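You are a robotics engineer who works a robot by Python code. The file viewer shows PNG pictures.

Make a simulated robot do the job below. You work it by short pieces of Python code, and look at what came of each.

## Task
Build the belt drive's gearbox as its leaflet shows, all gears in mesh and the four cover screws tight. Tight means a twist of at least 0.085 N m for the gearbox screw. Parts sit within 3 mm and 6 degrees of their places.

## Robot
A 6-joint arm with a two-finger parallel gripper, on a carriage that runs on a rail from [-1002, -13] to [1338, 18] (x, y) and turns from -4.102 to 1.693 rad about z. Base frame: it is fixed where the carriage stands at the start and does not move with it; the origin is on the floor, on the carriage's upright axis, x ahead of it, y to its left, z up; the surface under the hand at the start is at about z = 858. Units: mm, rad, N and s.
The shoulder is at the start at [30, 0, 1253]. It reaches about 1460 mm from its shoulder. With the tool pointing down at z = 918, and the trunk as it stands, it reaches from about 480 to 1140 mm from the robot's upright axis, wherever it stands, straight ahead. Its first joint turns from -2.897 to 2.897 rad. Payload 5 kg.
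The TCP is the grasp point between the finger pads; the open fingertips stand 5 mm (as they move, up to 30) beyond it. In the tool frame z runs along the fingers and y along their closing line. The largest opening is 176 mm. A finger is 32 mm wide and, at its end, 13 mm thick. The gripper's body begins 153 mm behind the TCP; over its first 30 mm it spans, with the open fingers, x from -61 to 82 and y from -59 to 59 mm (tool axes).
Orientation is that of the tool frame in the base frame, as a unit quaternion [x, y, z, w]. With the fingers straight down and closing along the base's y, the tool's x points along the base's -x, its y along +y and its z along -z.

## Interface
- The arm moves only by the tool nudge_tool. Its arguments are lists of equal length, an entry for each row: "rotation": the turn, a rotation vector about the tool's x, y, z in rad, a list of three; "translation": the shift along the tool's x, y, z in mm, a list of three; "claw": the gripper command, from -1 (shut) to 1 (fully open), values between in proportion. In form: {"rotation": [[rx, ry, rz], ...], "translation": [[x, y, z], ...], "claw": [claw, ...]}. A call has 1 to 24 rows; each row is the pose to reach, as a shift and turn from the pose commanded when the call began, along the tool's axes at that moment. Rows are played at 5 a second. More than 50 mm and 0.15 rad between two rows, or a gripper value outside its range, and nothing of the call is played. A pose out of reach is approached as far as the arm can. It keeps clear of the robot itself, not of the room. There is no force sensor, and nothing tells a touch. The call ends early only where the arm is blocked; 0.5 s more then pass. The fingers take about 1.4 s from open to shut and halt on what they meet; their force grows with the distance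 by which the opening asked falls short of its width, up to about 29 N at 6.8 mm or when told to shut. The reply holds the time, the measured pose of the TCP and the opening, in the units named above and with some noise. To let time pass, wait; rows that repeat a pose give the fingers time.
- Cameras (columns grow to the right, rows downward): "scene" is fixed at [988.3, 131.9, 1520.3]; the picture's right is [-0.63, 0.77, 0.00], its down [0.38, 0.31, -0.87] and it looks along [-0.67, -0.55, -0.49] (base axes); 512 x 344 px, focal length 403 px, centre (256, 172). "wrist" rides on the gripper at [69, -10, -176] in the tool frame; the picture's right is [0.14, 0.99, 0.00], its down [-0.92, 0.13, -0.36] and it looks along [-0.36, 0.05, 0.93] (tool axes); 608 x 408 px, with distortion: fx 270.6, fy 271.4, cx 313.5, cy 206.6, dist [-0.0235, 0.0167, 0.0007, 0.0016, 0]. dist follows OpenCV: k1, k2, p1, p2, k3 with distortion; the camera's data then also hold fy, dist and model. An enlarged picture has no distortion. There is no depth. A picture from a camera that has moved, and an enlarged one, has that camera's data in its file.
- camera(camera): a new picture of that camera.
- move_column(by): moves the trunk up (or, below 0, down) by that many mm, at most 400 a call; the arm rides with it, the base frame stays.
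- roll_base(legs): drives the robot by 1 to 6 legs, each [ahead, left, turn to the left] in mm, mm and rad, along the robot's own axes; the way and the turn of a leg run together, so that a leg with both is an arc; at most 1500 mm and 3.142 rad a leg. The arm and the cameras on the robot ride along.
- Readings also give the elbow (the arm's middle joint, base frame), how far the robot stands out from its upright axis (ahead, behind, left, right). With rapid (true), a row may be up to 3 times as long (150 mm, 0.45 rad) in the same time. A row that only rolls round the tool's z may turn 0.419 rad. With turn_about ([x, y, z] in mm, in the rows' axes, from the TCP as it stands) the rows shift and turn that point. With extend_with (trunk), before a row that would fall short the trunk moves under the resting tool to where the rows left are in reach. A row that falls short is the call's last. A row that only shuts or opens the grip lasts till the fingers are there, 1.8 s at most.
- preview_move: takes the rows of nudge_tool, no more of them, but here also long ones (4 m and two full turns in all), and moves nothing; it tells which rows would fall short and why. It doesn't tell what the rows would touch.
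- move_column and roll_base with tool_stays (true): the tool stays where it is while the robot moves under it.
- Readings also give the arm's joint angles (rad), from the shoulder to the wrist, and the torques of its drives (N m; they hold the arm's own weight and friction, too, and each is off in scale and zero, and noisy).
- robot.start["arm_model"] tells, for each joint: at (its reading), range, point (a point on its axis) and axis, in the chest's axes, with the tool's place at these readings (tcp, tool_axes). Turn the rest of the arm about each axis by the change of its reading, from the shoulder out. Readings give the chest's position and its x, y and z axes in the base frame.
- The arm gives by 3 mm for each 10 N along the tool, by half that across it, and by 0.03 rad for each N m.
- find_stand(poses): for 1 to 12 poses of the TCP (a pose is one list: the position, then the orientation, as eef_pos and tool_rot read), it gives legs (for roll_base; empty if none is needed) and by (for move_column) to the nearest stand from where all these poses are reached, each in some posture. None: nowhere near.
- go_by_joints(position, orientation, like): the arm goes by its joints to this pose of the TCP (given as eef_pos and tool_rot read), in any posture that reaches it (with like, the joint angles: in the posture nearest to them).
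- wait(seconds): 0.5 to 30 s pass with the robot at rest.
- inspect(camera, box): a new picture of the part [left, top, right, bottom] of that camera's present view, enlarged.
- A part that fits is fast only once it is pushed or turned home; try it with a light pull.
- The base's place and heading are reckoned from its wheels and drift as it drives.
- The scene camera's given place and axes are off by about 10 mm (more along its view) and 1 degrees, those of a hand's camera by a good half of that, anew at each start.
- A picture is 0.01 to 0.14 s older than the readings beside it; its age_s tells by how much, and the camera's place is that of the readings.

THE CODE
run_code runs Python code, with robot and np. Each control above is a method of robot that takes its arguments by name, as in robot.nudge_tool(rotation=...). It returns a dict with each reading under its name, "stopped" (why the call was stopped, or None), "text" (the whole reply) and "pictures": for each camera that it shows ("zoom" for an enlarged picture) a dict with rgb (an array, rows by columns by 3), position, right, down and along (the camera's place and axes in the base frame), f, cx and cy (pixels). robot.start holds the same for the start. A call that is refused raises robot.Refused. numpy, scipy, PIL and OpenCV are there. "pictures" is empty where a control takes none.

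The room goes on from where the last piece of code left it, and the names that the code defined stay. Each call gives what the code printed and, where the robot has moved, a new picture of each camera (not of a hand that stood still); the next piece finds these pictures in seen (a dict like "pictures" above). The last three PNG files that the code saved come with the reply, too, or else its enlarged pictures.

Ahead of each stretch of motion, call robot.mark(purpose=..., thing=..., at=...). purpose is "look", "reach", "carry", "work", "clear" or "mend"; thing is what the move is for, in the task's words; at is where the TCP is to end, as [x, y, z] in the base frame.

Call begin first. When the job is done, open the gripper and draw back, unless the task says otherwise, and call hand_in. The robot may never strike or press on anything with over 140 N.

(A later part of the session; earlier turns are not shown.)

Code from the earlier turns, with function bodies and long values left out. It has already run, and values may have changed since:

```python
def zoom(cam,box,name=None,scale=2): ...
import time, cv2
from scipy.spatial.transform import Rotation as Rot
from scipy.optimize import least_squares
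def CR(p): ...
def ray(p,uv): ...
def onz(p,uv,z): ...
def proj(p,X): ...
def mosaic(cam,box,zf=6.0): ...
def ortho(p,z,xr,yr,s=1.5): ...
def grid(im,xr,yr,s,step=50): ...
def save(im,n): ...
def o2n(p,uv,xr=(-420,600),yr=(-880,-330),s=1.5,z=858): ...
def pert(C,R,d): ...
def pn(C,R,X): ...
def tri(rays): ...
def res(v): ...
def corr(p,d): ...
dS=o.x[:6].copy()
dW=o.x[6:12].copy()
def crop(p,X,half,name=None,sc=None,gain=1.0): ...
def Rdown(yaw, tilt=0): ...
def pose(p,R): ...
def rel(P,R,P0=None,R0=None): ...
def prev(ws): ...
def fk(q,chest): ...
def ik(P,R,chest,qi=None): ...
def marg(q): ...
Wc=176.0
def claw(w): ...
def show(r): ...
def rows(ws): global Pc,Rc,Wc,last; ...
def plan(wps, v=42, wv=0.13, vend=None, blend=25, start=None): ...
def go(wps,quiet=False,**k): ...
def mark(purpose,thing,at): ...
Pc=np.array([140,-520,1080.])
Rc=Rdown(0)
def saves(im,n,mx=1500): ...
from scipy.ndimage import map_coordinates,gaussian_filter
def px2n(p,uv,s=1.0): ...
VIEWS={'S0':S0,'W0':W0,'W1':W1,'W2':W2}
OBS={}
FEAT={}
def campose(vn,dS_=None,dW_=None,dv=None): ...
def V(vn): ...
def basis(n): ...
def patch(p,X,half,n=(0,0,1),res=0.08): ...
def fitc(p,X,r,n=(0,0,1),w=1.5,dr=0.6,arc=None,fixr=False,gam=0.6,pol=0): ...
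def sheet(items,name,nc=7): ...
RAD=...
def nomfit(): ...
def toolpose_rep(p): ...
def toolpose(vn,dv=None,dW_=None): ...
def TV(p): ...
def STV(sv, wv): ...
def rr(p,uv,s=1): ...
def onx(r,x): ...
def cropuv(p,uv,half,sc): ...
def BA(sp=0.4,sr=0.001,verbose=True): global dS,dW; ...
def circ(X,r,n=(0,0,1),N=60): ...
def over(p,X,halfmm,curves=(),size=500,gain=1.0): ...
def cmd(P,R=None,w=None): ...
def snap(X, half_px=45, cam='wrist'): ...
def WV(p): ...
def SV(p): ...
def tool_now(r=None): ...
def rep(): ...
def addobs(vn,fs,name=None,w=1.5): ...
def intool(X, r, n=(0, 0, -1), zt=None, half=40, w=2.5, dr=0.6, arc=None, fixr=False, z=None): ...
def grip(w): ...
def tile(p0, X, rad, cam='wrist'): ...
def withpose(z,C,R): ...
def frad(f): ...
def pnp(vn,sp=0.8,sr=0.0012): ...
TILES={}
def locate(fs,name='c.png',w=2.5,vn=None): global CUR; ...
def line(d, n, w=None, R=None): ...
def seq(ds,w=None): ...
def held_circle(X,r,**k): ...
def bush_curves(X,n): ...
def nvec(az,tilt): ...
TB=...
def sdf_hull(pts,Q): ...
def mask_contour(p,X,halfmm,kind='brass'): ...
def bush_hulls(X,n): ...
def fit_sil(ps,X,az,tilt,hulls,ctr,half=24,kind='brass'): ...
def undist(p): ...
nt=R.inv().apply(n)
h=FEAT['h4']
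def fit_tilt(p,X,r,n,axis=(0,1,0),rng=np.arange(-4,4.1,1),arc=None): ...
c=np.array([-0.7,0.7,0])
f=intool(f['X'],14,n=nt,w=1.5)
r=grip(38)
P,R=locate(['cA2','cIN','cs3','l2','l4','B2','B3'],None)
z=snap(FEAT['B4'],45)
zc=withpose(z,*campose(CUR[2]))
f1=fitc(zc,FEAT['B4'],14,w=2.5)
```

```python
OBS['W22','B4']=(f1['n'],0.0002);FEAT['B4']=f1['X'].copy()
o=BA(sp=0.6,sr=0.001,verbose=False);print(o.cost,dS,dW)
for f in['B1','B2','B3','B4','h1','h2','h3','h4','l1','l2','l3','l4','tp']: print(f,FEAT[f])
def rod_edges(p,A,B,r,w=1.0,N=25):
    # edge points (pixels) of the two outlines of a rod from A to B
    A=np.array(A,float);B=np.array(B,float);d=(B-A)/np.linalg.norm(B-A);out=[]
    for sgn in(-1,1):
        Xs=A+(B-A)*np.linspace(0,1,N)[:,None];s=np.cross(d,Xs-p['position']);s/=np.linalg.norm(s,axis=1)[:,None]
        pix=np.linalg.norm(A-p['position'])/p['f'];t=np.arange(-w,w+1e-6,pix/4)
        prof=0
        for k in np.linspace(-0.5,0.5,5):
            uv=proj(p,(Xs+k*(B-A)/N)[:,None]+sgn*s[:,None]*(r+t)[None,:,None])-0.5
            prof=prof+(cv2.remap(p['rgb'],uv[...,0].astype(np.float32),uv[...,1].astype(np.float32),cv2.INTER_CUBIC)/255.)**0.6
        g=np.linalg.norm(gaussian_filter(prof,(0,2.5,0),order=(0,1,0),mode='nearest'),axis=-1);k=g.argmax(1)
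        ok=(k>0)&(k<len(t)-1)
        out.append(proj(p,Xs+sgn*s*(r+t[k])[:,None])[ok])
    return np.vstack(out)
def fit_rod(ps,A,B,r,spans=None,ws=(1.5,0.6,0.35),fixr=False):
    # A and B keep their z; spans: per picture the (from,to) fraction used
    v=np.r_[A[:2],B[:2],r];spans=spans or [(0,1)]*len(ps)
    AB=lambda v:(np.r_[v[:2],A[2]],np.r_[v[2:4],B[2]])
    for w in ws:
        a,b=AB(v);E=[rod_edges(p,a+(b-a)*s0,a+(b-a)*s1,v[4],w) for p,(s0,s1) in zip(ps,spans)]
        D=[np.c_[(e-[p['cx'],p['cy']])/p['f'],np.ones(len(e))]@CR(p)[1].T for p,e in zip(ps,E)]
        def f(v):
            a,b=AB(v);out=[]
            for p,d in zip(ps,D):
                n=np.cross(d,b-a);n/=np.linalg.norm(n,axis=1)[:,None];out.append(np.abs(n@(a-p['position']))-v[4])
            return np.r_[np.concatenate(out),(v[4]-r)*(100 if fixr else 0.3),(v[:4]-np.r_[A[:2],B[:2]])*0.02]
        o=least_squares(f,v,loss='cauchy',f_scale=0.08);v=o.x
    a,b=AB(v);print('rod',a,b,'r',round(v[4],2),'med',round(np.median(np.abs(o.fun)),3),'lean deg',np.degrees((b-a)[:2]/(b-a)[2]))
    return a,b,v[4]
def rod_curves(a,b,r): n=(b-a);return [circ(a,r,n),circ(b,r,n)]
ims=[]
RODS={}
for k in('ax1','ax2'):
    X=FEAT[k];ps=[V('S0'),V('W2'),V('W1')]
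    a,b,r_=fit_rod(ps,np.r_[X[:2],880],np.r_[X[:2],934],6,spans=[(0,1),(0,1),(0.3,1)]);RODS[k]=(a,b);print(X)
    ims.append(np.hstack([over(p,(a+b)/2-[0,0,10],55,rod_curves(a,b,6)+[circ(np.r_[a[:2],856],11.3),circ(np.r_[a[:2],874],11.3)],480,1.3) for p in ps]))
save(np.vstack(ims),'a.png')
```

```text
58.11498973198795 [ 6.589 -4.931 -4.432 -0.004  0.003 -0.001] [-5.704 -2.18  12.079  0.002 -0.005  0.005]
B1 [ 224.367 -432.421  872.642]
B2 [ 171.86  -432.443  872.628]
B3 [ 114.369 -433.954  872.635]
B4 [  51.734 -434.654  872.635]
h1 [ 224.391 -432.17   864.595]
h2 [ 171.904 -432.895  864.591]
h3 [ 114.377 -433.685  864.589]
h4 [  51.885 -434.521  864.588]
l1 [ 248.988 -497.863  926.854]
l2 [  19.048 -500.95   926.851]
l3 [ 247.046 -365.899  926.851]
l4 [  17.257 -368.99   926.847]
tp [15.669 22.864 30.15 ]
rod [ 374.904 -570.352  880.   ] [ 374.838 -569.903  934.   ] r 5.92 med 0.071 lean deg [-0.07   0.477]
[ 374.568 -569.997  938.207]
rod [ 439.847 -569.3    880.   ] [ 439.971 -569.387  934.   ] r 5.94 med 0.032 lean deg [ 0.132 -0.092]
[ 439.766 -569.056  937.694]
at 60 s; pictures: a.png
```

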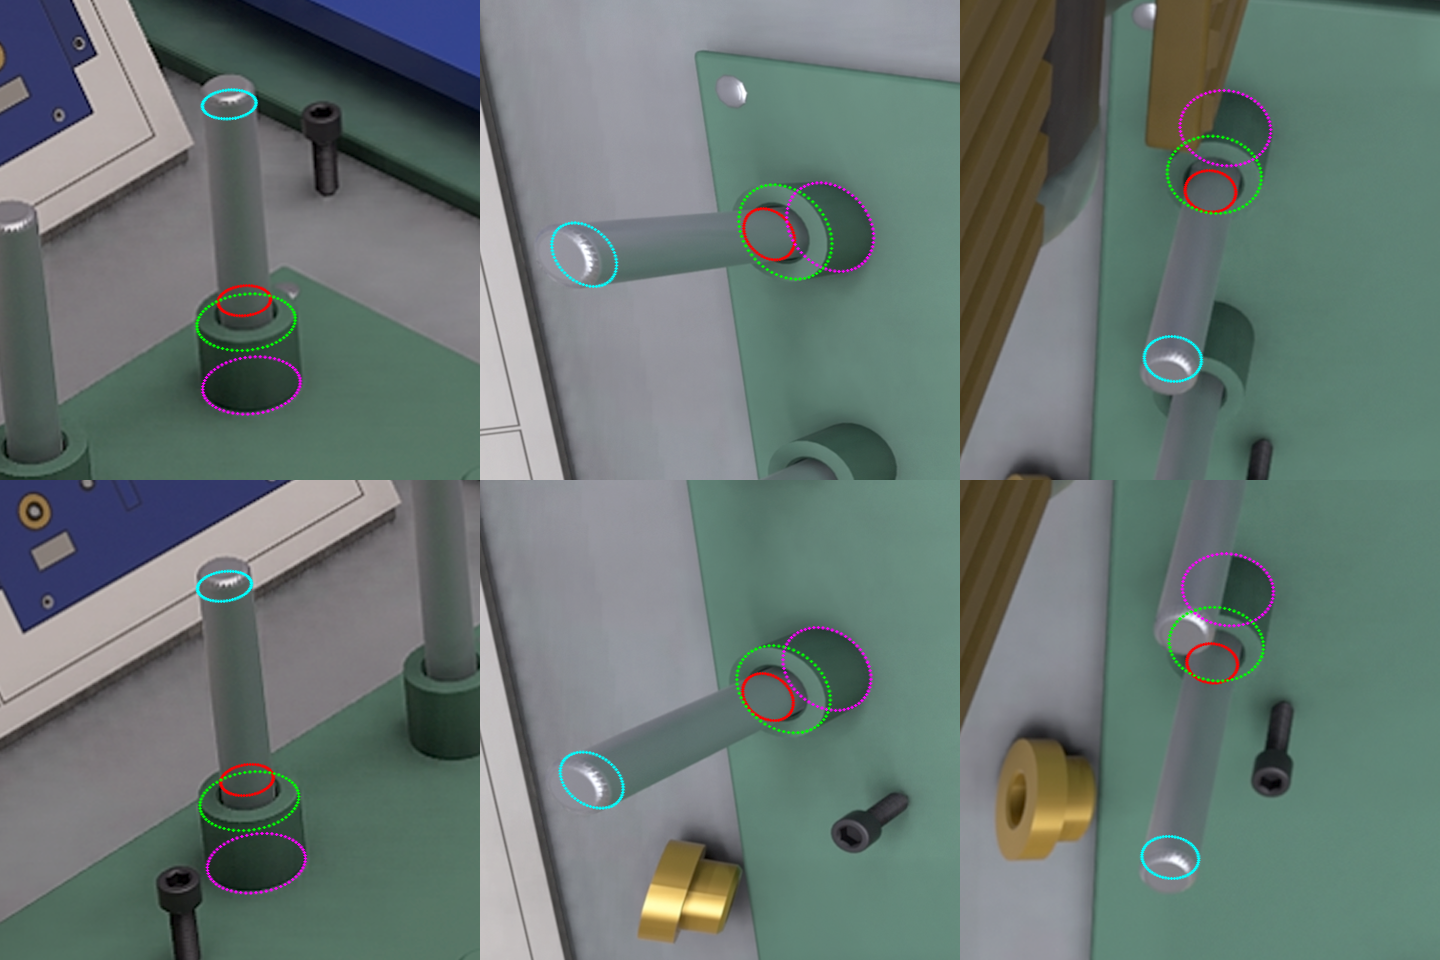

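```python
OFF=np.array([0.3,-0.6,1.4]);ROFF=Rot.from_rotvec([0.001,0.003,-0.001])
a,b=RODS['ax1'];Pg=np.array([b[0],b[1],941.5])
mark('reach','first axle',Pg)
r=go([cmd([42,-435,945],None,38),cmd([60,-435,1005],Rdown(0,-8)),cmd([230,-470,1005],Rdown(0),28),cmd([Pg[0],Pg[1],990]),cmd(Pg)],vend=6,blend=30)
P,R=locate(['ssp','k1','k2','k3','k4','l1','l3','cs3'])
print(R.inv().apply(b-P))
z=snap(b,45);zc=withpose(z,*campose(CUR[2]));save(over(zc,b,30,rod_curves(a,np.r_[b[:2],937.2],6)),'b.png')
```

```text
t 63.3 pos [ 376.  -568.5  940.3] err [1.462 0.803 0.2  ] roterr [ 0.005  0.005 -0.001] w 28.1 chest [95.4, 1.4, 1033.5] stop None
   q [1.157, 0.403, 0.0, 2.066, 0.002, 0.674, -1.159] tq [5.33, -46.57, 2.73, -19.58, 0.14, -0.17, -0.04]
W23 res {'ssp': [0.2, -0.1], 'k1': [-0.1, 0.2], 'k2': [-0.1, 0.1], 'l1': [-0.3, -0.0]}
  tool [ 374.744 -569.463  940.316] off [ 0.206 -0.16   0.216] rot off [ 5.036  1.977 -4.219] rep-diff [ 1.047  0.019 -1.416]
[-0.089 -0.465  6.315]
at 63 s; pictures: scene, wrist, c.png, b.png
```

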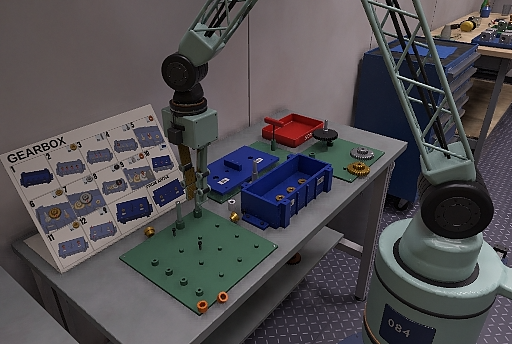

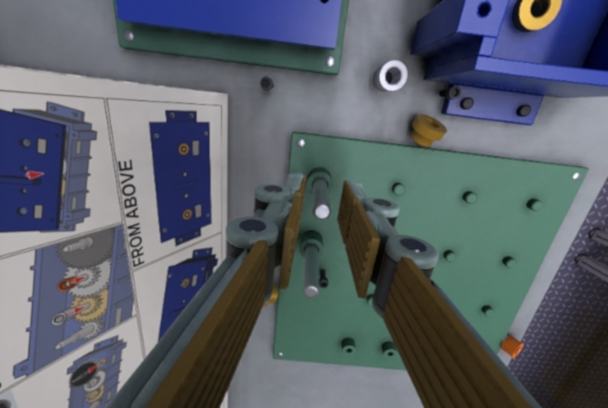

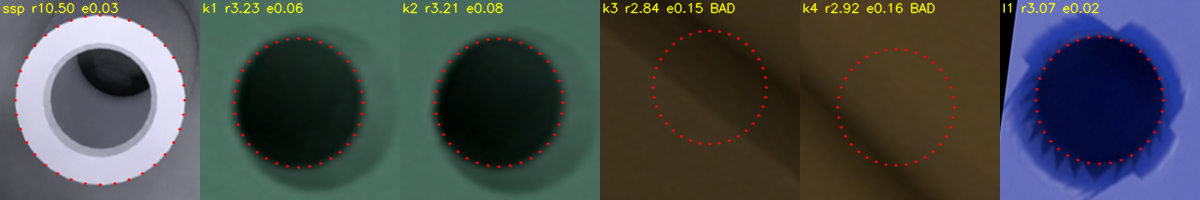

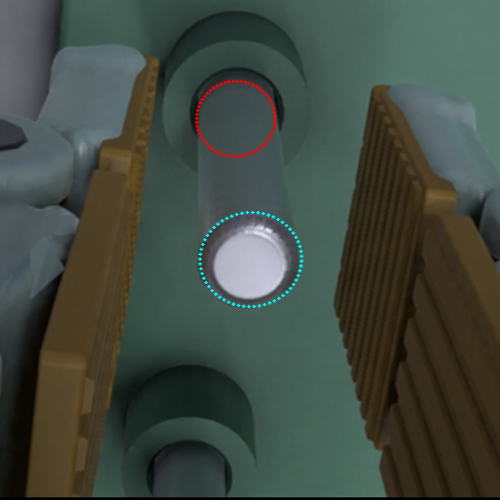

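```python
def keep(keys):
    vn=CUR[2];p0=withpose(VIEWS[vn],*campose(vn))
    for k,(X,rad) in keys.items():
        z=tile(p0,X,rad)
        if z is not None: TILES[vn,k]=z
def TT(vn,k): return withpose(TILES[vn,k],*campose(vn))
keep(dict(scr1=(FEAT['scr1']-[0,0,10],18),scr4=(FEAT['scr4']-[0,0,10],18),B=(TB['B'][0],25),scr3=(FEAT['scr3']-[0,0,10],18)))
zb=P[2]-856.4
r=grip(0)
h=FEAT['B2'];Ph=h+[0,0,zb+7];OFF=np.array([0.6,-1.2,1.3])
mark('carry','first axle',Ph)
r=go([(Pc+[0,0,50],Rc),cmd([330,-530,1035],Rdown(0)),cmd([h[0],h[1],1035]),cmd(Ph)],vend=8,blend=25)
P,R=locate(['B3','B4','cIN','cA1','cA2','cs3','l1','l3','l2','l4'])
def scene_tile(X,rad):
    p0=SV(robot.camera(camera='scene')['pictures']['scene']);return SV(tile(p0,X,rad,'scene'))
def held_rod(z0,z1,r=5.95,x=0.,y=0.,sw=(0,1),ss=(0,1),name='b.png'):
    P,R,vn=CUR;A=P+R.apply([x,y,z1]);B=P+R.apply([x,y,z0]);p0=withpose(VIEWS[vn],*campose(vn))
    ps=[withpose(tile(p0,(A+B)/2,18),*campose(vn)),scene_tile((A+B)/2,(z1-z0)/2+8)]
    a,b,rr_=fit_rod(ps,A,B,r,spans=[sw,ss])
    save(np.hstack([over(p,(a+b)/2,hm,rod_curves(a,b,r),600,1.3) for p,hm in zip(ps,(22,45))]),name)
    return a,b,ps
a,b,ps=held_rod(33,zb-1.5);print('hole-bottom',h-a)
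```

```text
grip 12.1 t 64.1
t 67.0 pos [ 173.5 -431.5  962.7] err [ 2.24  -0.257  0.456] roterr [ 0.003  0.005 -0.001] w 12.1 chest [95.4, 1.4, 1033.5] stop None
   q [1.457, 0.157, 0.0, 2.416, 0.002, 0.571, -1.459] tq [5.84, -28.55, 2.29, -18.55, 0.06, -0.01, -0.01]
W24 res {'B3': [0.2, -0.5], 'B4': [0.1, 0.0], 'cIN': [-0.3, -0.2], 'cA1': [0.2, -0.2], 'cA2': [0.2, 0.4], 'cs3': [-0.2, 0.2], 'l1': [-0.4, 0.3]}
  tool [ 173.349 -432.409  963.18 ] off [ 2.089 -1.166  0.936] rot off [ 2.958  1.153 -4.459] rep-diff [ 0.747 -0.598  0.131]
rod [ 174.641 -432.077  880.764] [ 172.122 -433.33   930.18 ] r 5.99 med 0.065 lean deg [-2.921 -1.452]
hole-bottom [-2.781 -0.365 -8.136]
at 67 s; pictures: scene, wrist, c.png, b.png
```

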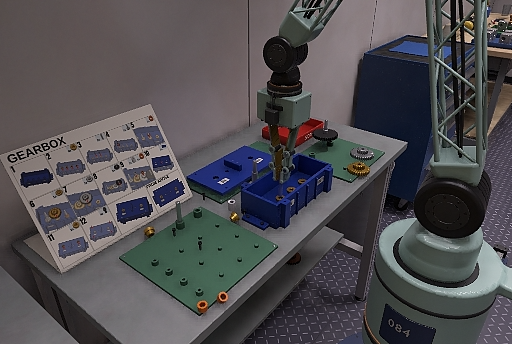

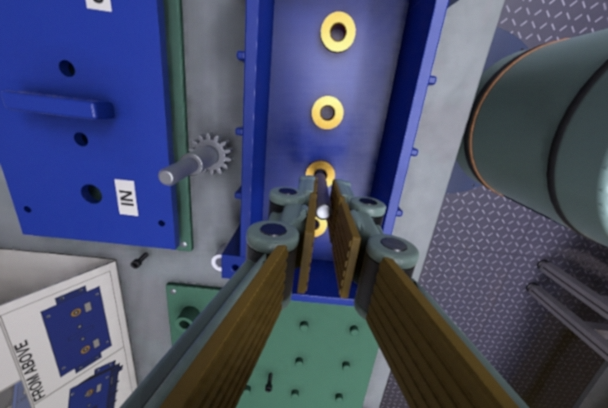

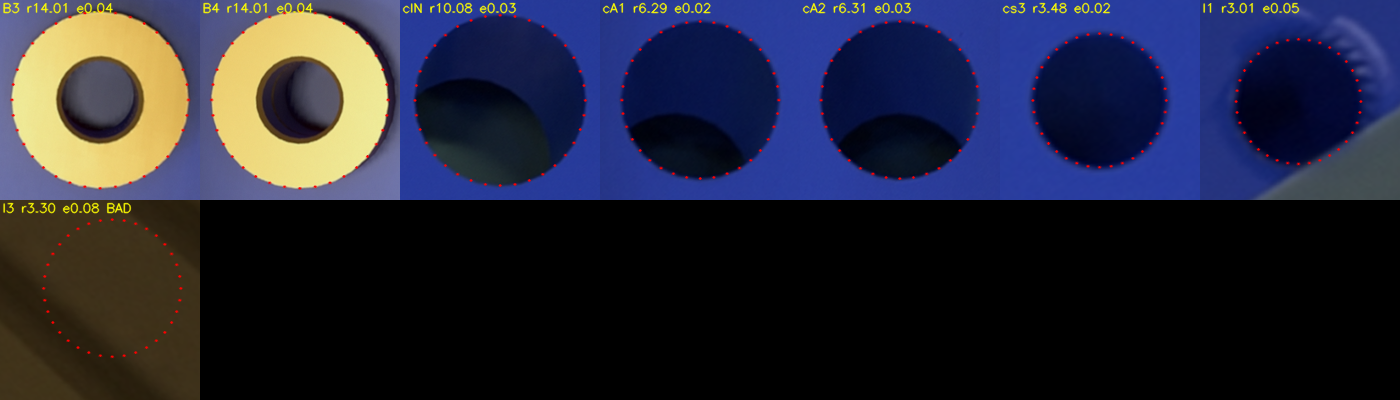

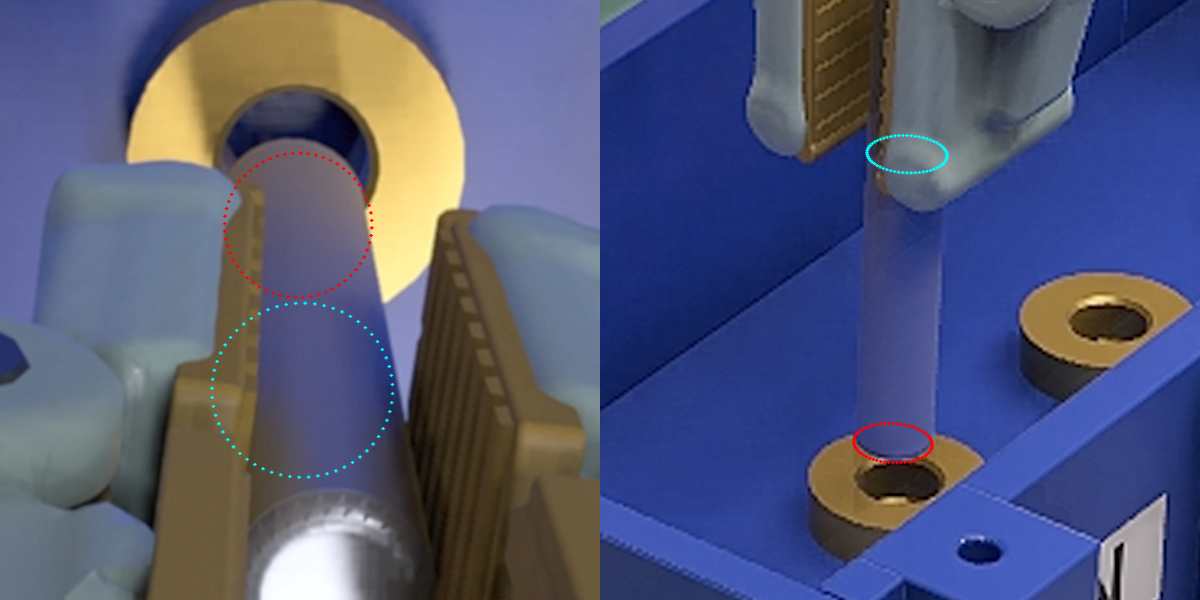

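```python
P,R,vn=CUR
A=P+R.apply([-0.1,0,zb-1.2]);B=P+R.apply([-0.1,0,40])
a,b,rr_=fit_rod([ps[1]],A,B,5.97,fixr=True);print(R.inv().apply(a-P),R.inv().apply(b-P))
fe=fitc(ps[0],A,5.97,w=1.0,fixr=True,arc=[(100,225)]);print('end',fe['X'],R.inv().apply(fe['X']-P),fe['rms'])
fb=fitc(ps[0],FEAT['B2'],14,w=1.0,fixr=True,arc=[(60,260)]);print('bush',fb['X'],FEAT['B2'],fb['rms'])
save(np.hstack([over(p,(A+B)/2,hm,rod_curves(A,B,5.97),600,1.3) for p,hm in zip(ps,(22,35))]+[cv2.resize(np.vstack([fe['vis'],fb['vis']]),(300,600))]),'b.png')
```

```text
rod [ 174.978 -431.654  880.464] [ 173.664 -432.519  923.18 ] r 5.97 med 0.028 lean deg [-1.763 -1.161]
[-1.474  0.599 82.72 ] [-0.241 -0.187 40.   ]
end [ 173.489 -432.83   880.464] [ 0.011 -0.582 82.715] 0.024361188265823182
bush [ 171.879 -432.484  872.628] [ 171.86  -432.443  872.628] 0.04204417250025939
at 67 s; pictures: b.png
```

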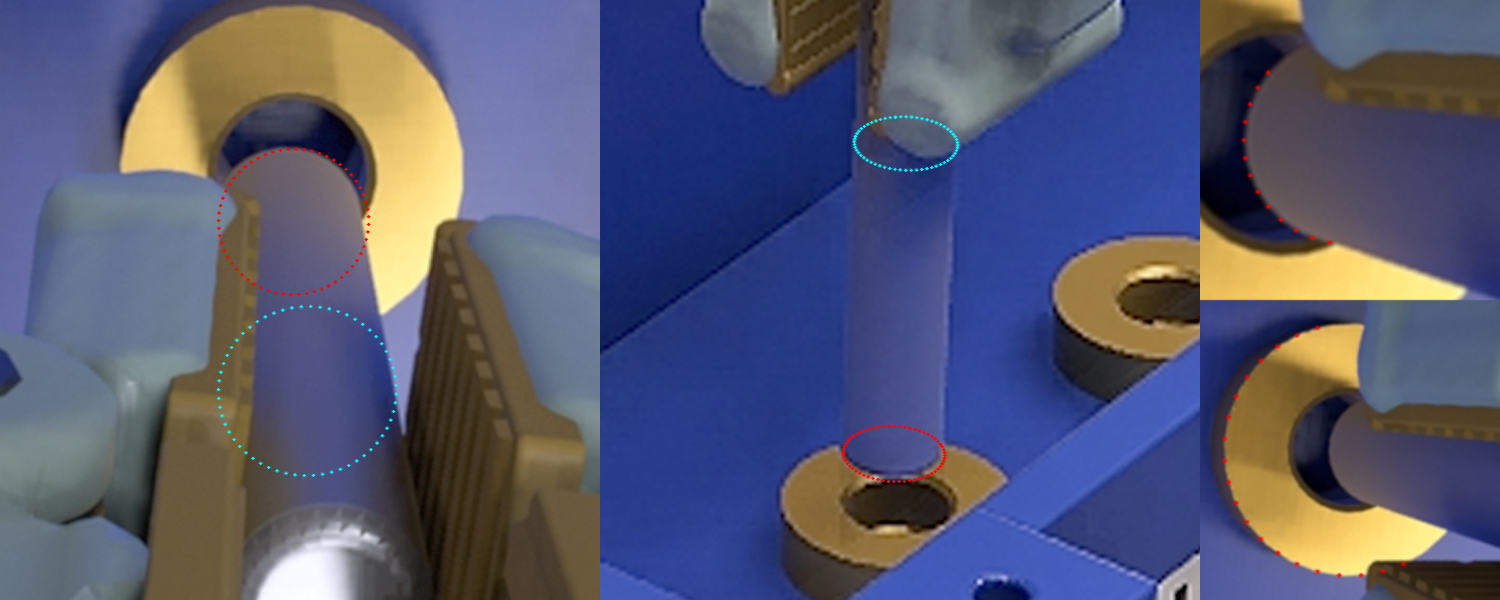

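```python
mark('work','first axle',[171.9,-432.2,938])
c=np.array([-1.4,0.37,0])
r=rows(seq([c+[0,0,-z] for z in(2,5,8,11,15,20,24,27)]));show(r)
P,R=locate(['B3','B4','cIN','cA1','cA2','cs3','l1'],None)
print('bottom',P+R.apply([0.2,-0.5,zb]))
zs=scene_tile(FEAT['B2']+[0,0,25],45);save(over(zs,FEAT['B2']+[0,0,25],45,[],600,1.3),'b.png')
```

```text
t 68.9 pos [ 170.5 -431.4  936. ] err [ 0.64  -0.527  0.756] roterr [ 0.005  0.003 -0.001] w 12.1 chest [95.5, 1.3, 1033.5] stop None
   q [1.464, 0.199, 0.0, 2.443, 0.003, 0.503, -1.468] tq [5.4, -29.86, 3.13, -15.58, -0.11, -0.04, 0.1]
W25 res {'B3': [-0.0, -0.4], 'B4': [0.2, -0.0], 'cIN': [-0.5, 0.1], 'cA1': [0.5, -0.1], 'cA2': [0.0, 0.3], 'cs3': [-0.3, 0.1]}
  tool [ 170.497 -432.269  937.339] off [ 0.637 -1.397  2.095] rot off [ 3.466  0.567 -4.285] rep-diff [ 0.474 -0.188 -0.585]
bottom [ 170.5   -432.563  853.422]
at 69 s; pictures: scene, wrist, b.png
```

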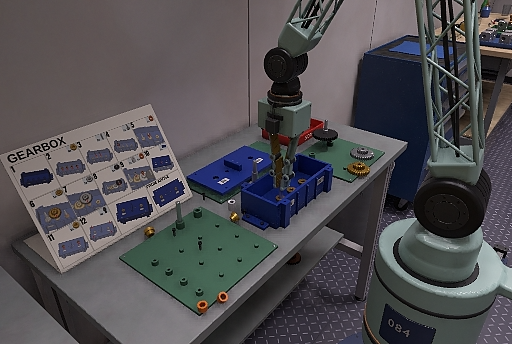

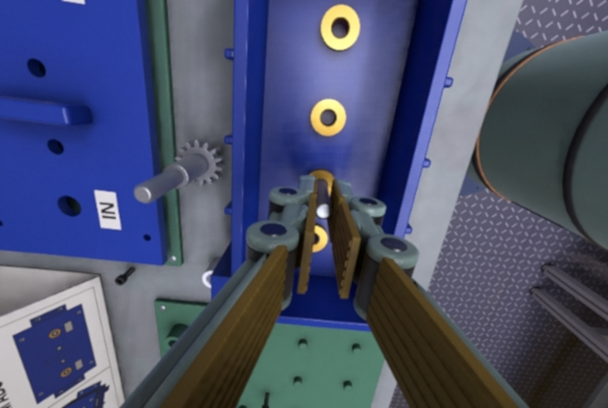

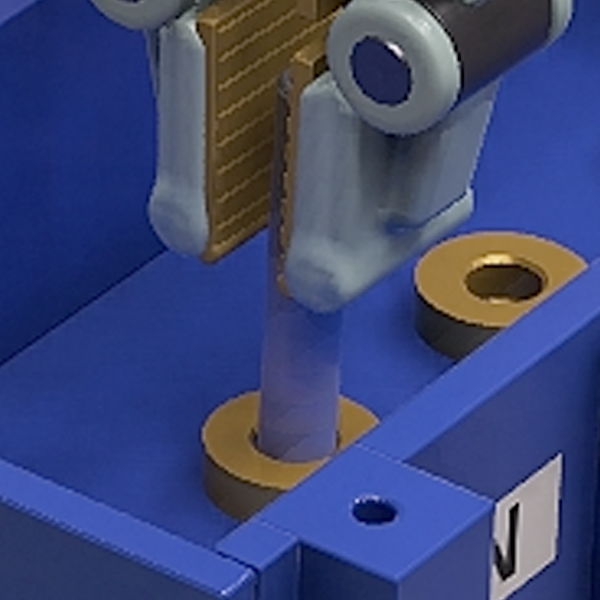

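```python
mark('work','first axle',[171.8,-432.4,936])
r=rows(seq([[1.0,-0.1,-2],[1.2,-0.1,-4]]));show(r)
P,R=locate(['B3','B4','cIN','cA1','cA2','cs3','l1'],None)
print('bottom',P+R.apply([0.2,-0.5,zb]))
```

```text
t 69.6 pos [ 171.8 -430.8  936. ] err [0.74  0.173 4.756] roterr [ 0.001  0.003 -0.003] w 12.1 chest [95.3, 1.6, 1033.6] stop None
   q [1.459, 0.199, 0.0, 2.445, -0.002, 0.499, -1.459] tq [4.03, -25.65, 3.15, -14.19, 0.13, -0.07, 0.0]
W26 res {'B3': [-0.1, -0.0], 'B4': [0.4, -0.0], 'cIN': [-0.7, 0.0], 'cA1': [0.5, -0.2], 'cA2': [-0.0, 0.5], 'cs3': [-0.5, -0.1], 'l1': [0.5, -1.0]}
  tool [ 171.675 -432.19   936.95 ] off [ 0.614 -1.217  5.706] rot off [ 0.682  2.153 -3.85 ] rep-diff [0.531 0.207 0.187]
bottom [ 171.544 -432.717  853.034]
at 70 s; pictures: scene, wrist, 534_zoom.png, 535_zoom.png, 536_zoom.png
```

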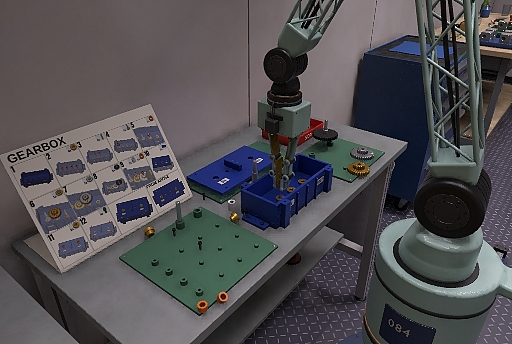

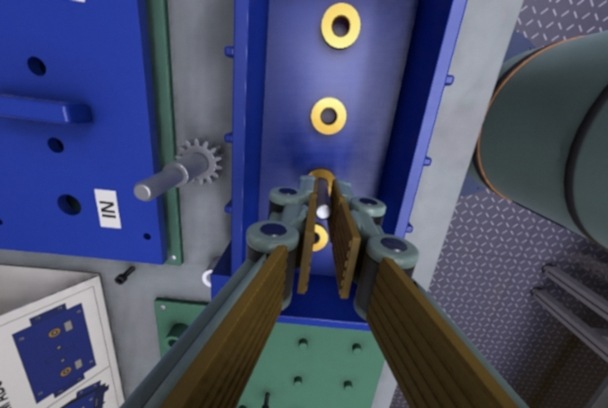

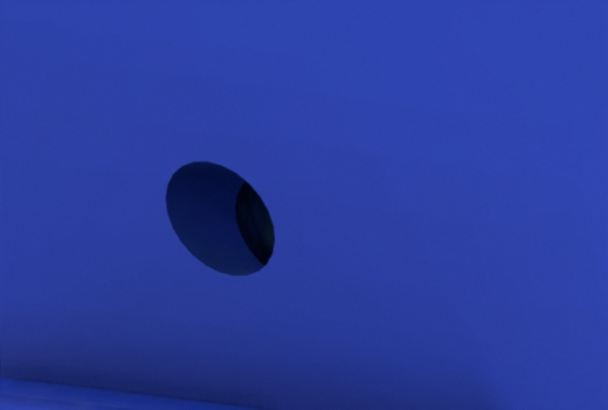

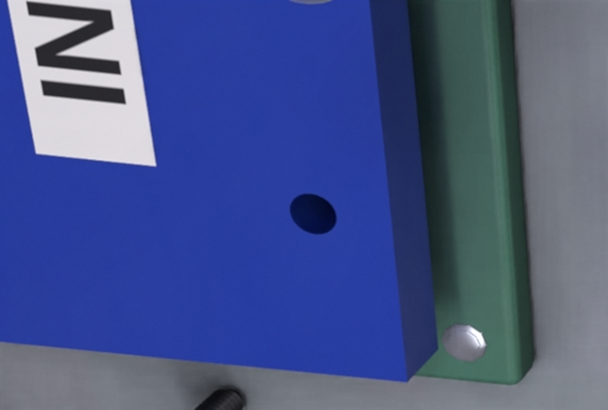

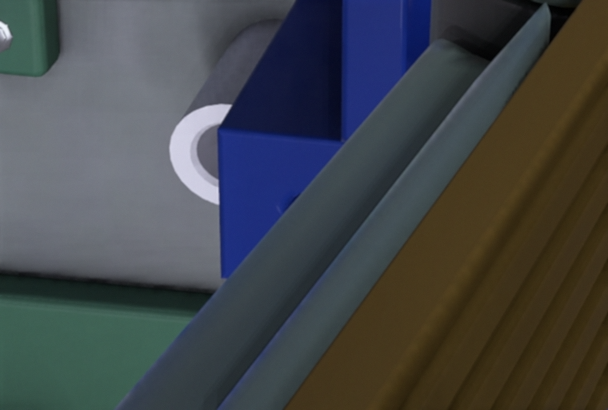

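```python
def release(w,up=0,thing='',at=None):
    if thing: mark('clear',thing,Pc+OFF if at is None else at)
    ws=[(Pc+[0,0,up],Rc,Wc)] if up else []
    r=rows(ws+[(Pc+[0,0,up],Rc,w)]);print('opened',r['grip_width']);return r
r=release(28,3.5,'first axle')
OFF=np.array([0.3,-0.3,0.8])
a,b=RODS['ax2'];Pg=np.array([b[0],b[1],941])
mark('reach','second axle',Pg)
r=go([cmd([172,-432.4,995],Rdown(0)),cmd([Pg[0],Pg[1],995]),cmd(Pg)],vend=6,blend=25)
P,R=locate(['k1','k2','k3','k4','osp1'])
print(R.inv().apply(b-P))
z=snap(b,45);zc=withpose(z,*campose(CUR[2]));save(over(zc,b,30,rod_curves(a,np.r_[b[:2],937.2],6)),'b.png')
```

```text
opened 27.8
t 73.5 pos [ 441.8 -569.4  939.3] err [ 2.129 -0.313 -0.9  ] roterr [ 0.003  0.005 -0.003] w 27.8 chest [95.3, 1.4, 1033.5] stop None
   q [1.065, 0.436, 0.0, 2.002, 0.0, 0.707, -1.065] tq [4.98, -49.19, 2.44, -20.06, 0.16, -0.16, -0.01]
W27 res {'k1': [-0.5, 0.5], 'k4': [0.1, 0.0], 'osp1': [0.1, -0.2]}
  tool [ 440.166 -569.975  940.514] off [ 0.495 -0.888  0.314] rot off [ 3.236  2.032 -3.965] rep-diff [-0.199  0.715 -0.335]
[0.203 0.572 6.515]
at 73 s; pictures: scene, wrist, c.png, b.png
```

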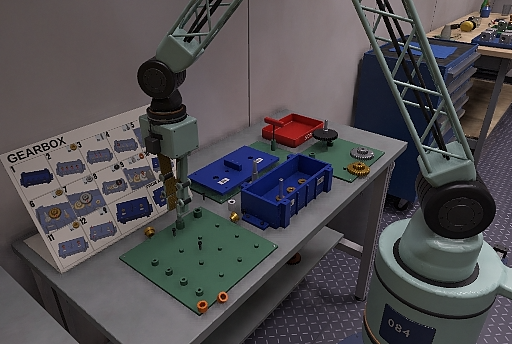

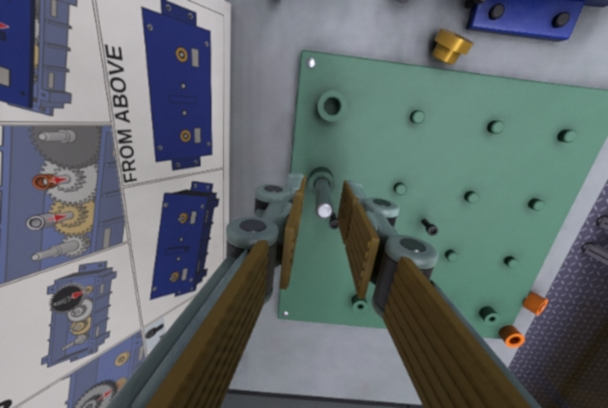

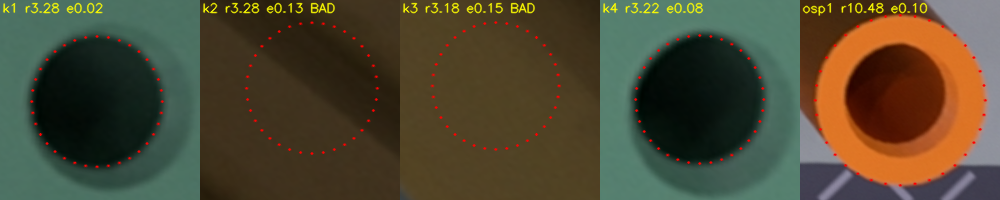

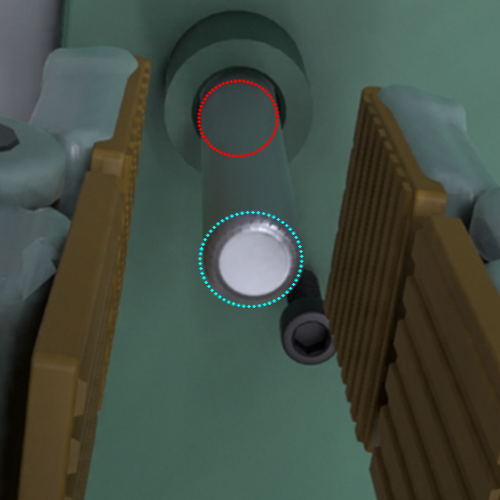

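```python
z1=zoom('wrist',[0,110,140,290]);z2=zoom('wrist',[130,0,225,175])
save(np.vstack([cv2.resize(np.rot90(z1['rgb'],-1).copy(),None,fx=2,fy=2,interpolation=cv2.INTER_CUBIC)[:700,:1100]]),'a.png')
zb=P[2]-856.4
r=grip(0)
h=FEAT['B3'];Ph=h+[0,0,zb+7];OFF=np.array([1.3,-1.2,1.1])
mark('carry','second axle',Ph)
r=go([(Pc+[0,0,50],Rc),cmd([380,-540,1040],Rdown(0)),cmd([h[0],h[1],1040]),cmd(Ph)],vend=8,blend=25)
P,R=locate(['B4','cIN','cA1','cA2','cOUT','cs4','l2','l4'])
def rod_end(zt,r=5.97,x=0,y=-0.3,target=None,tr=14,tarc=[(60,260)]):
    P,R,vn=CUR;A=P+R.apply([x,y,zt]);p0=withpose(VIEWS[vn],*campose(vn));p=withpose(tile(p0,A,18),*campose(vn))
    fe=fitc(p,A,r,w=1.5,fixr=True,arc=[(100,225)]);print('end',fe['X'],R.inv().apply(fe['X']-P),round(fe['rms'],3));vis=[fe['vis']]
    fb=None
    if target is not None:
        fb=fitc(p,target,tr,w=1.0,fixr=True,arc=tarc);print('target',fb['X'],target,round(fb['rms'],3));vis.append(fb['vis'])
    zs=scene_tile(A,35)
    save(np.hstack([over(p,A,22,[circ(fe['X'],r)],600,1.3),over(zs,A+[0,0,10],30,rod_curves(fe['X'],fe['X']-R.apply([0,0,30]),r),600,1.3),cv2.resize(np.vstack(vis),(300,600))]),'b.png')
    return fe['X'],None if fb is None else fb['X']
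e,t=rod_end(zb-2,target=h);print(t-e)
```

```text
grip 12.2 t 74.0
t 77.5 pos [ 115.2 -433.2  962.9] err [ 2.131 -0.446  0.251] roterr [ 0.001  0.005 -0.001] w 12.2 chest [95.4, 1.5, 1033.5] stop None
   q [1.59, 0.152, 0.0, 2.419, -0.002, 0.571, -1.59] tq [4.64, -28.05, 2.58, -18.29, -0.03, 0.03, 0.11]
W28 res {'B4': [0.3, 0.2], 'cIN': [0.1, 0.1], 'cA1': [0.1, -0.7], 'cA2': [-0.0, 0.1], 'cOUT': [-0.2, 0.2], 'cs4': [0.0, -0.1], 'l2': [-0.1, -0.1], 'l4': [-0.3, 0.2]}
  tool [ 114.987 -432.656  964.767] off [1.918 0.097 2.119] rot off [ 1.984  2.749 -1.935] rep-diff [-0.238  0.097  0.599]
end [ 113.924 -432.23   882.653] [ 1.084  0.344 82.115] 0.065
target [ 114.294 -433.971  872.635] [ 114.369 -433.954  872.635] 0.052
[  0.37   -1.741 -10.018]
at 77 s; pictures: scene, wrist, a.png, c.png, b.png
```

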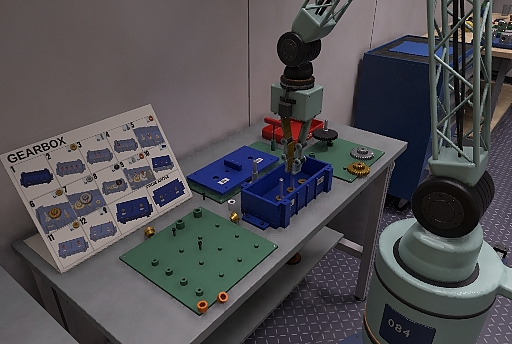

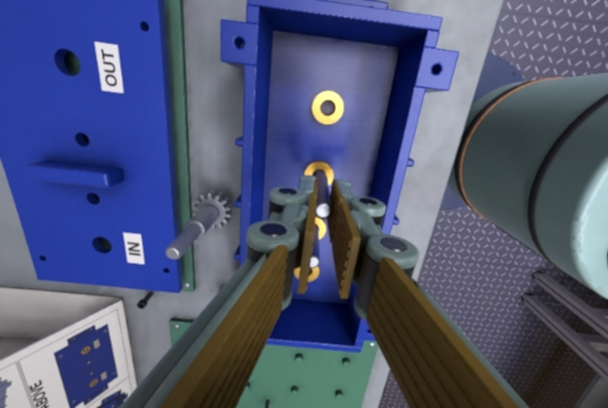

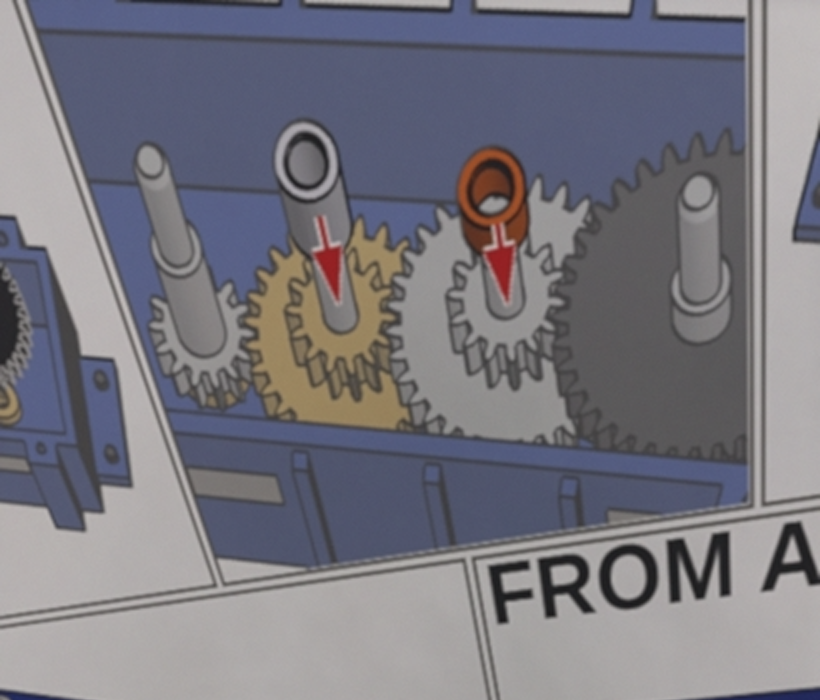

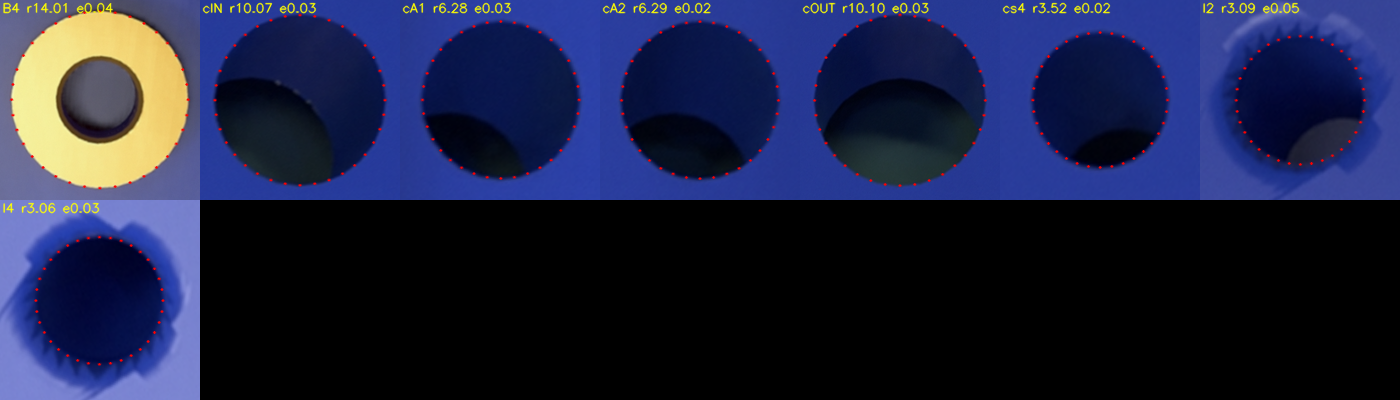

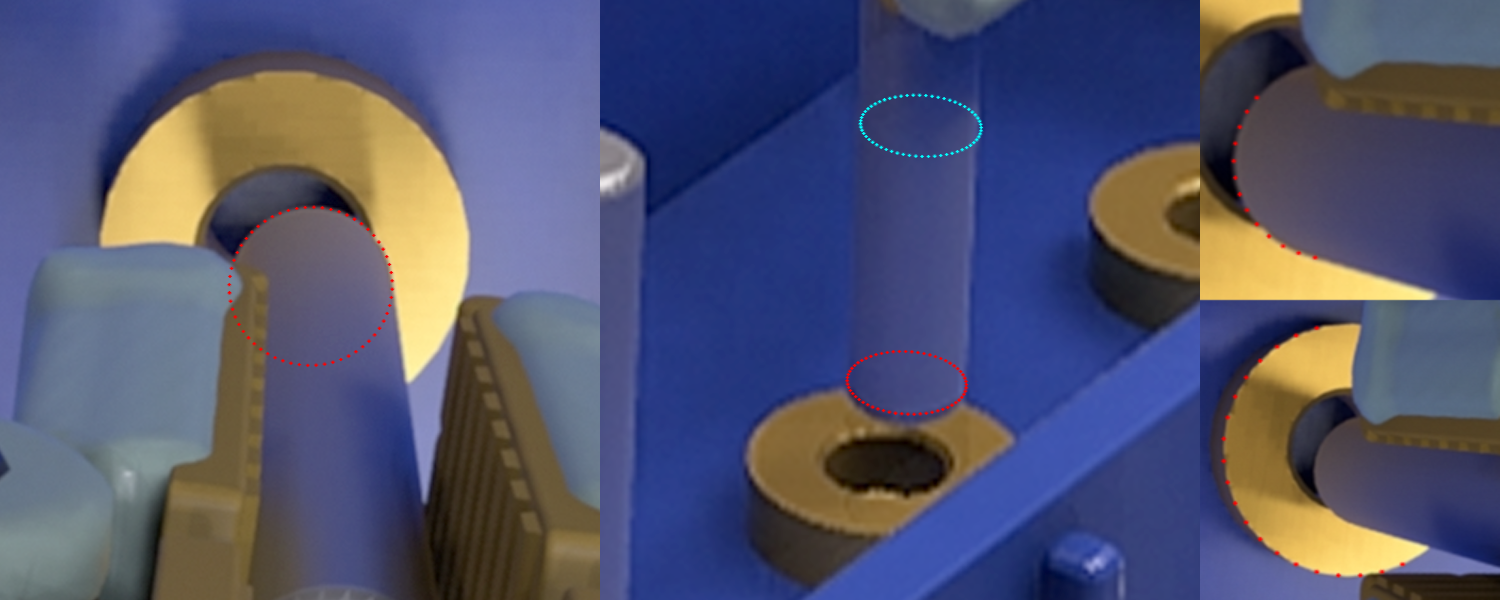

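```python
mark('work','second axle',[115.2,-434.2,937])
c=np.array([0.8,-1.4,0])
r=rows(seq([c+[0,0,-z] for z in(3,6,9,12,15,19,24,28,30)]));show(r)
P,R=locate(['B4','cIN','cA1','cA2','cOUT','cs4','l2','l4'],None)
print('bottom',P+R.apply([1,0.3,zb]))
keep(dict(ins=(FEAT['ins']-[0,0,50],50)))
X=FEAT['ins'];ps=[V('S0'),V('W0'),V('W1'),TT(CUR[2],'ins')]
a,b,r_=fit_rod([ps[0],ps[1],ps[3]],np.r_[X[:2],924],np.r_[X[:2],954],6);RODS['ins']=(a,b)
u=(b-a)/(b-a)[2];at=lambda z:a+u*(z-a[2])
cv=[circ(at(956.5),6),circ(at(920),9),circ(at(878),20),circ(at(866),20),circ(at(848.4),6)]
save(np.vstack([np.hstack([over(p,at(905),60,cv,700,1.3) for p in pp]) for pp in(ps[:2],ps[2:])]),'a.png')
```

```text
t 79.4 pos [ 115.5 -435.5  938.3] err [ 1.631 -1.346  5.651] roterr [ 0.001  0.003 -0.001] w 12.2 chest [95.4, 1.6, 1033.7] stop None
   q [1.59, 0.197, 0.0, 2.445, -0.002, 0.499, -1.592] tq [5.27, -24.1, 2.48, -14.39, 0.16, -0.51, -0.12]
W29 res {'B4': [0.4, -0.0], 'cIN': [-0.5, -0.1], 'cA1': [0.3, -0.6], 'cA2': [-0.1, -0.1], 'cOUT': [0.0, 0.3], 'cs4': [-0.2, 0.3], 'l2': [0.1, 0.1], 'l4': [0.2, 0.1]}
  tool [ 114.819 -434.703  937.704] off [ 0.949 -0.55   5.055] rot off [ 0.685  1.975 -2.369] rep-diff [-0.451 -0.936 -0.945]
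bottom [ 113.905 -434.429  853.588]
rod [ 164.424 -536.904  924.   ] [ 164.759 -536.921  954.   ] r 6.01 med 0.045 lean deg [ 0.639 -0.033]
at 79 s; pictures: scene, wrist, a.png
```

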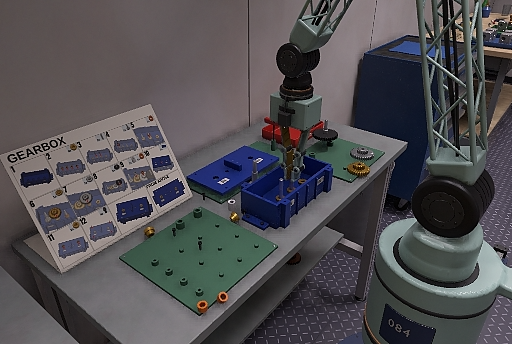

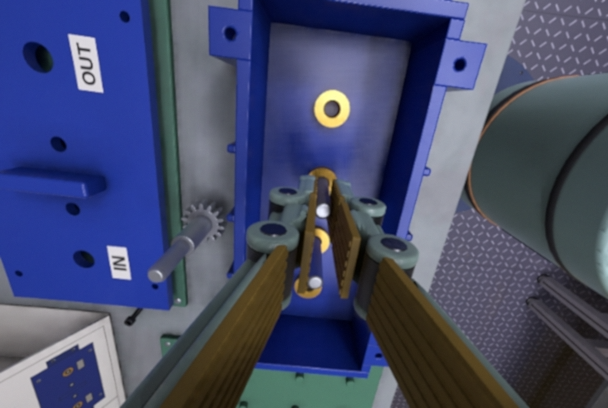

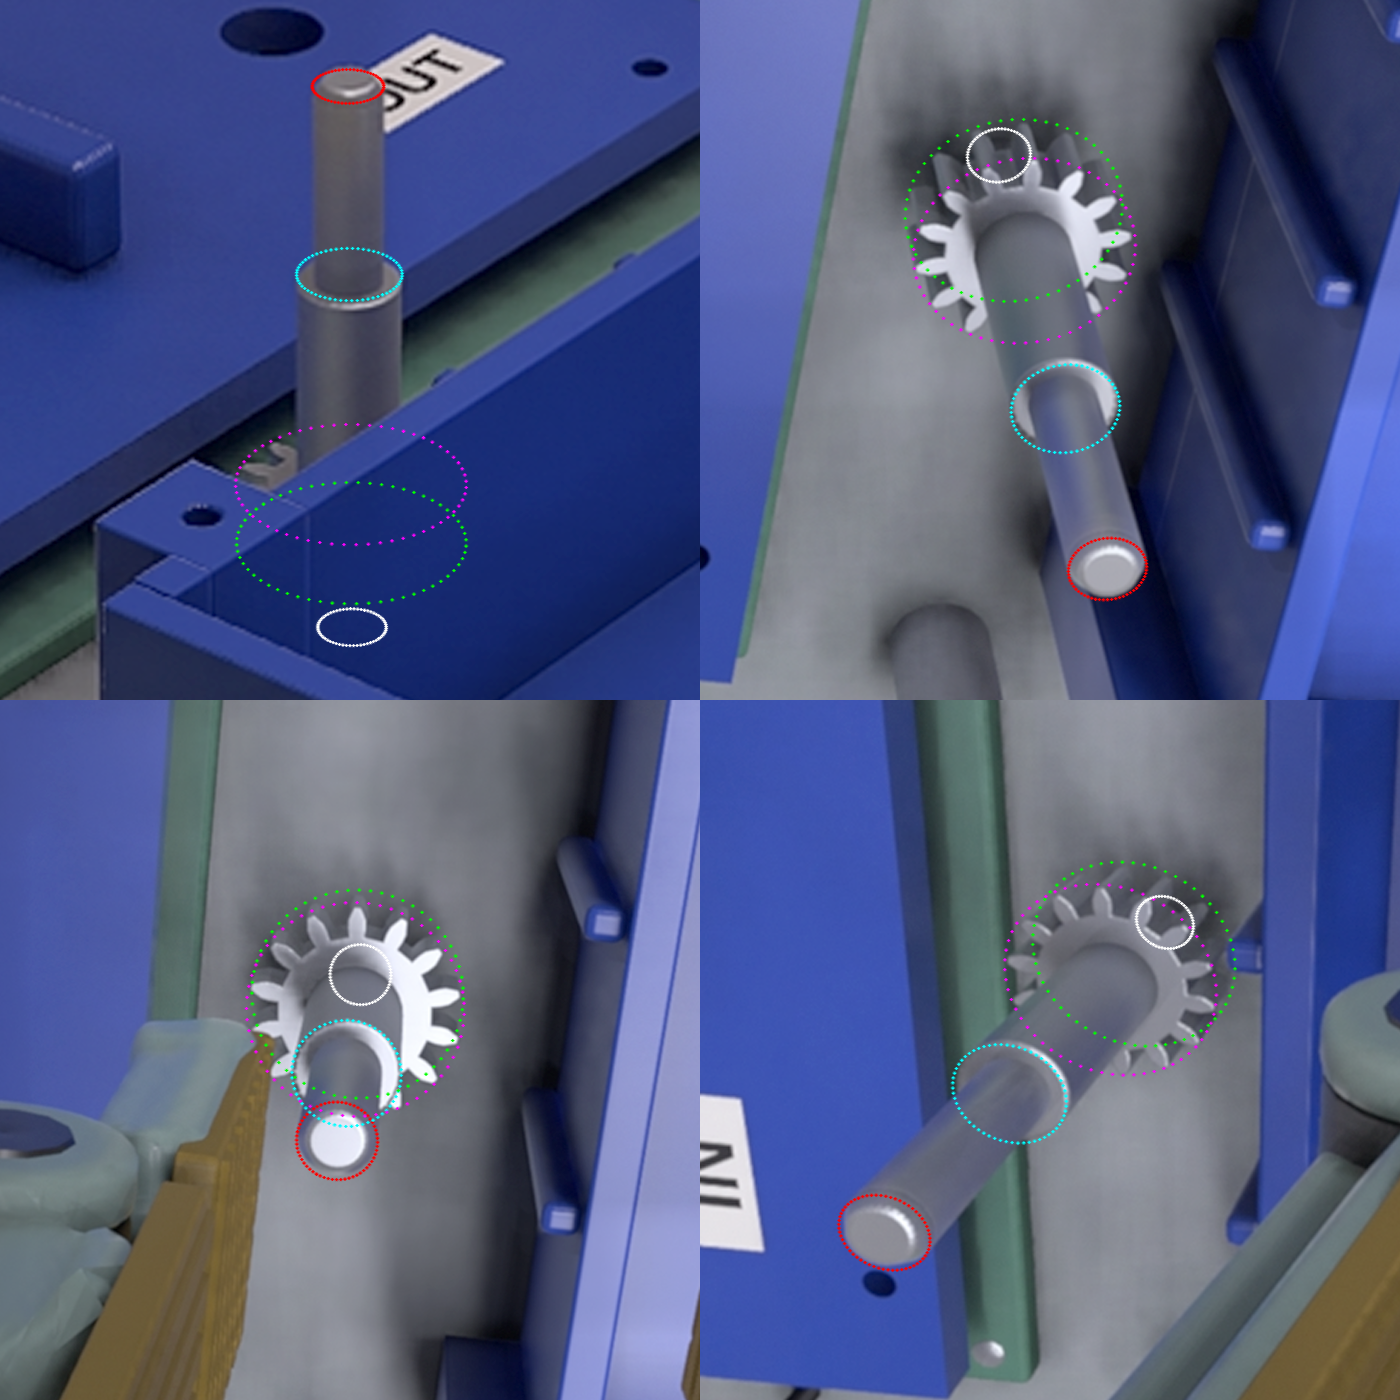

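```python
r=release(28,3.5,'second axle')
OFF=np.array([0.5,-0.5,1.0])
Pg=np.array([164.65,-536.9,960])
mark('reach','input shaft',Pg)
r=go([cmd([114.5,-434.2,1008],Rdown(0)),cmd([Pg[0],Pg[1],1008]),cmd(Pg)],vend=6,blend=14)
P,R=locate(['cIN','cA1','cA2','cs3','l1','B3','B4','ssp'])
b=np.r_[Pg[:2],956.3];print(R.inv().apply(b-P))
z=snap(b,45);zc=withpose(z,*campose(CUR[2]));save(over(zc,b,30,[circ(b,6),circ(np.r_[b[:2],919],9),circ(np.r_[b[:2],879],20)]),'b.png')
```

```text
opened 27.3
t 82.3 pos [ 164.4 -535.2  959.7] err [0.25 1.2  0.7 ] roterr [ 0.005  0.005 -0.001] w 27.3 chest [95.4, 1.4, 1033.5] stop None
   q [1.494, 0.283, 0.0, 2.224, -0.002, 0.639, -1.496] tq [5.09, -38.72, 3.04, -18.65, 0.18, -0.08, 0.01]
W30 res {'cIN': [-0.1, -0.0], 'cA1': [0.4, -0.7], 'cA2': [-0.4, 0.1], 'l1': [0.3, 0.0], 'B3': [-0.4, 3.1], 'B4': [-0.0, -0.6], 'ssp': [0.6, 0.3]}
  tool [ 164.766 -535.351  960.059] off [0.616 1.049 1.059] rot off [ 4.426  3.198 -2.85 ] rep-diff [-0.786  0.007 -1.781]
[ 0.112 -1.562  3.754]
at 82 s; pictures: scene, wrist, c.png, b.png
```

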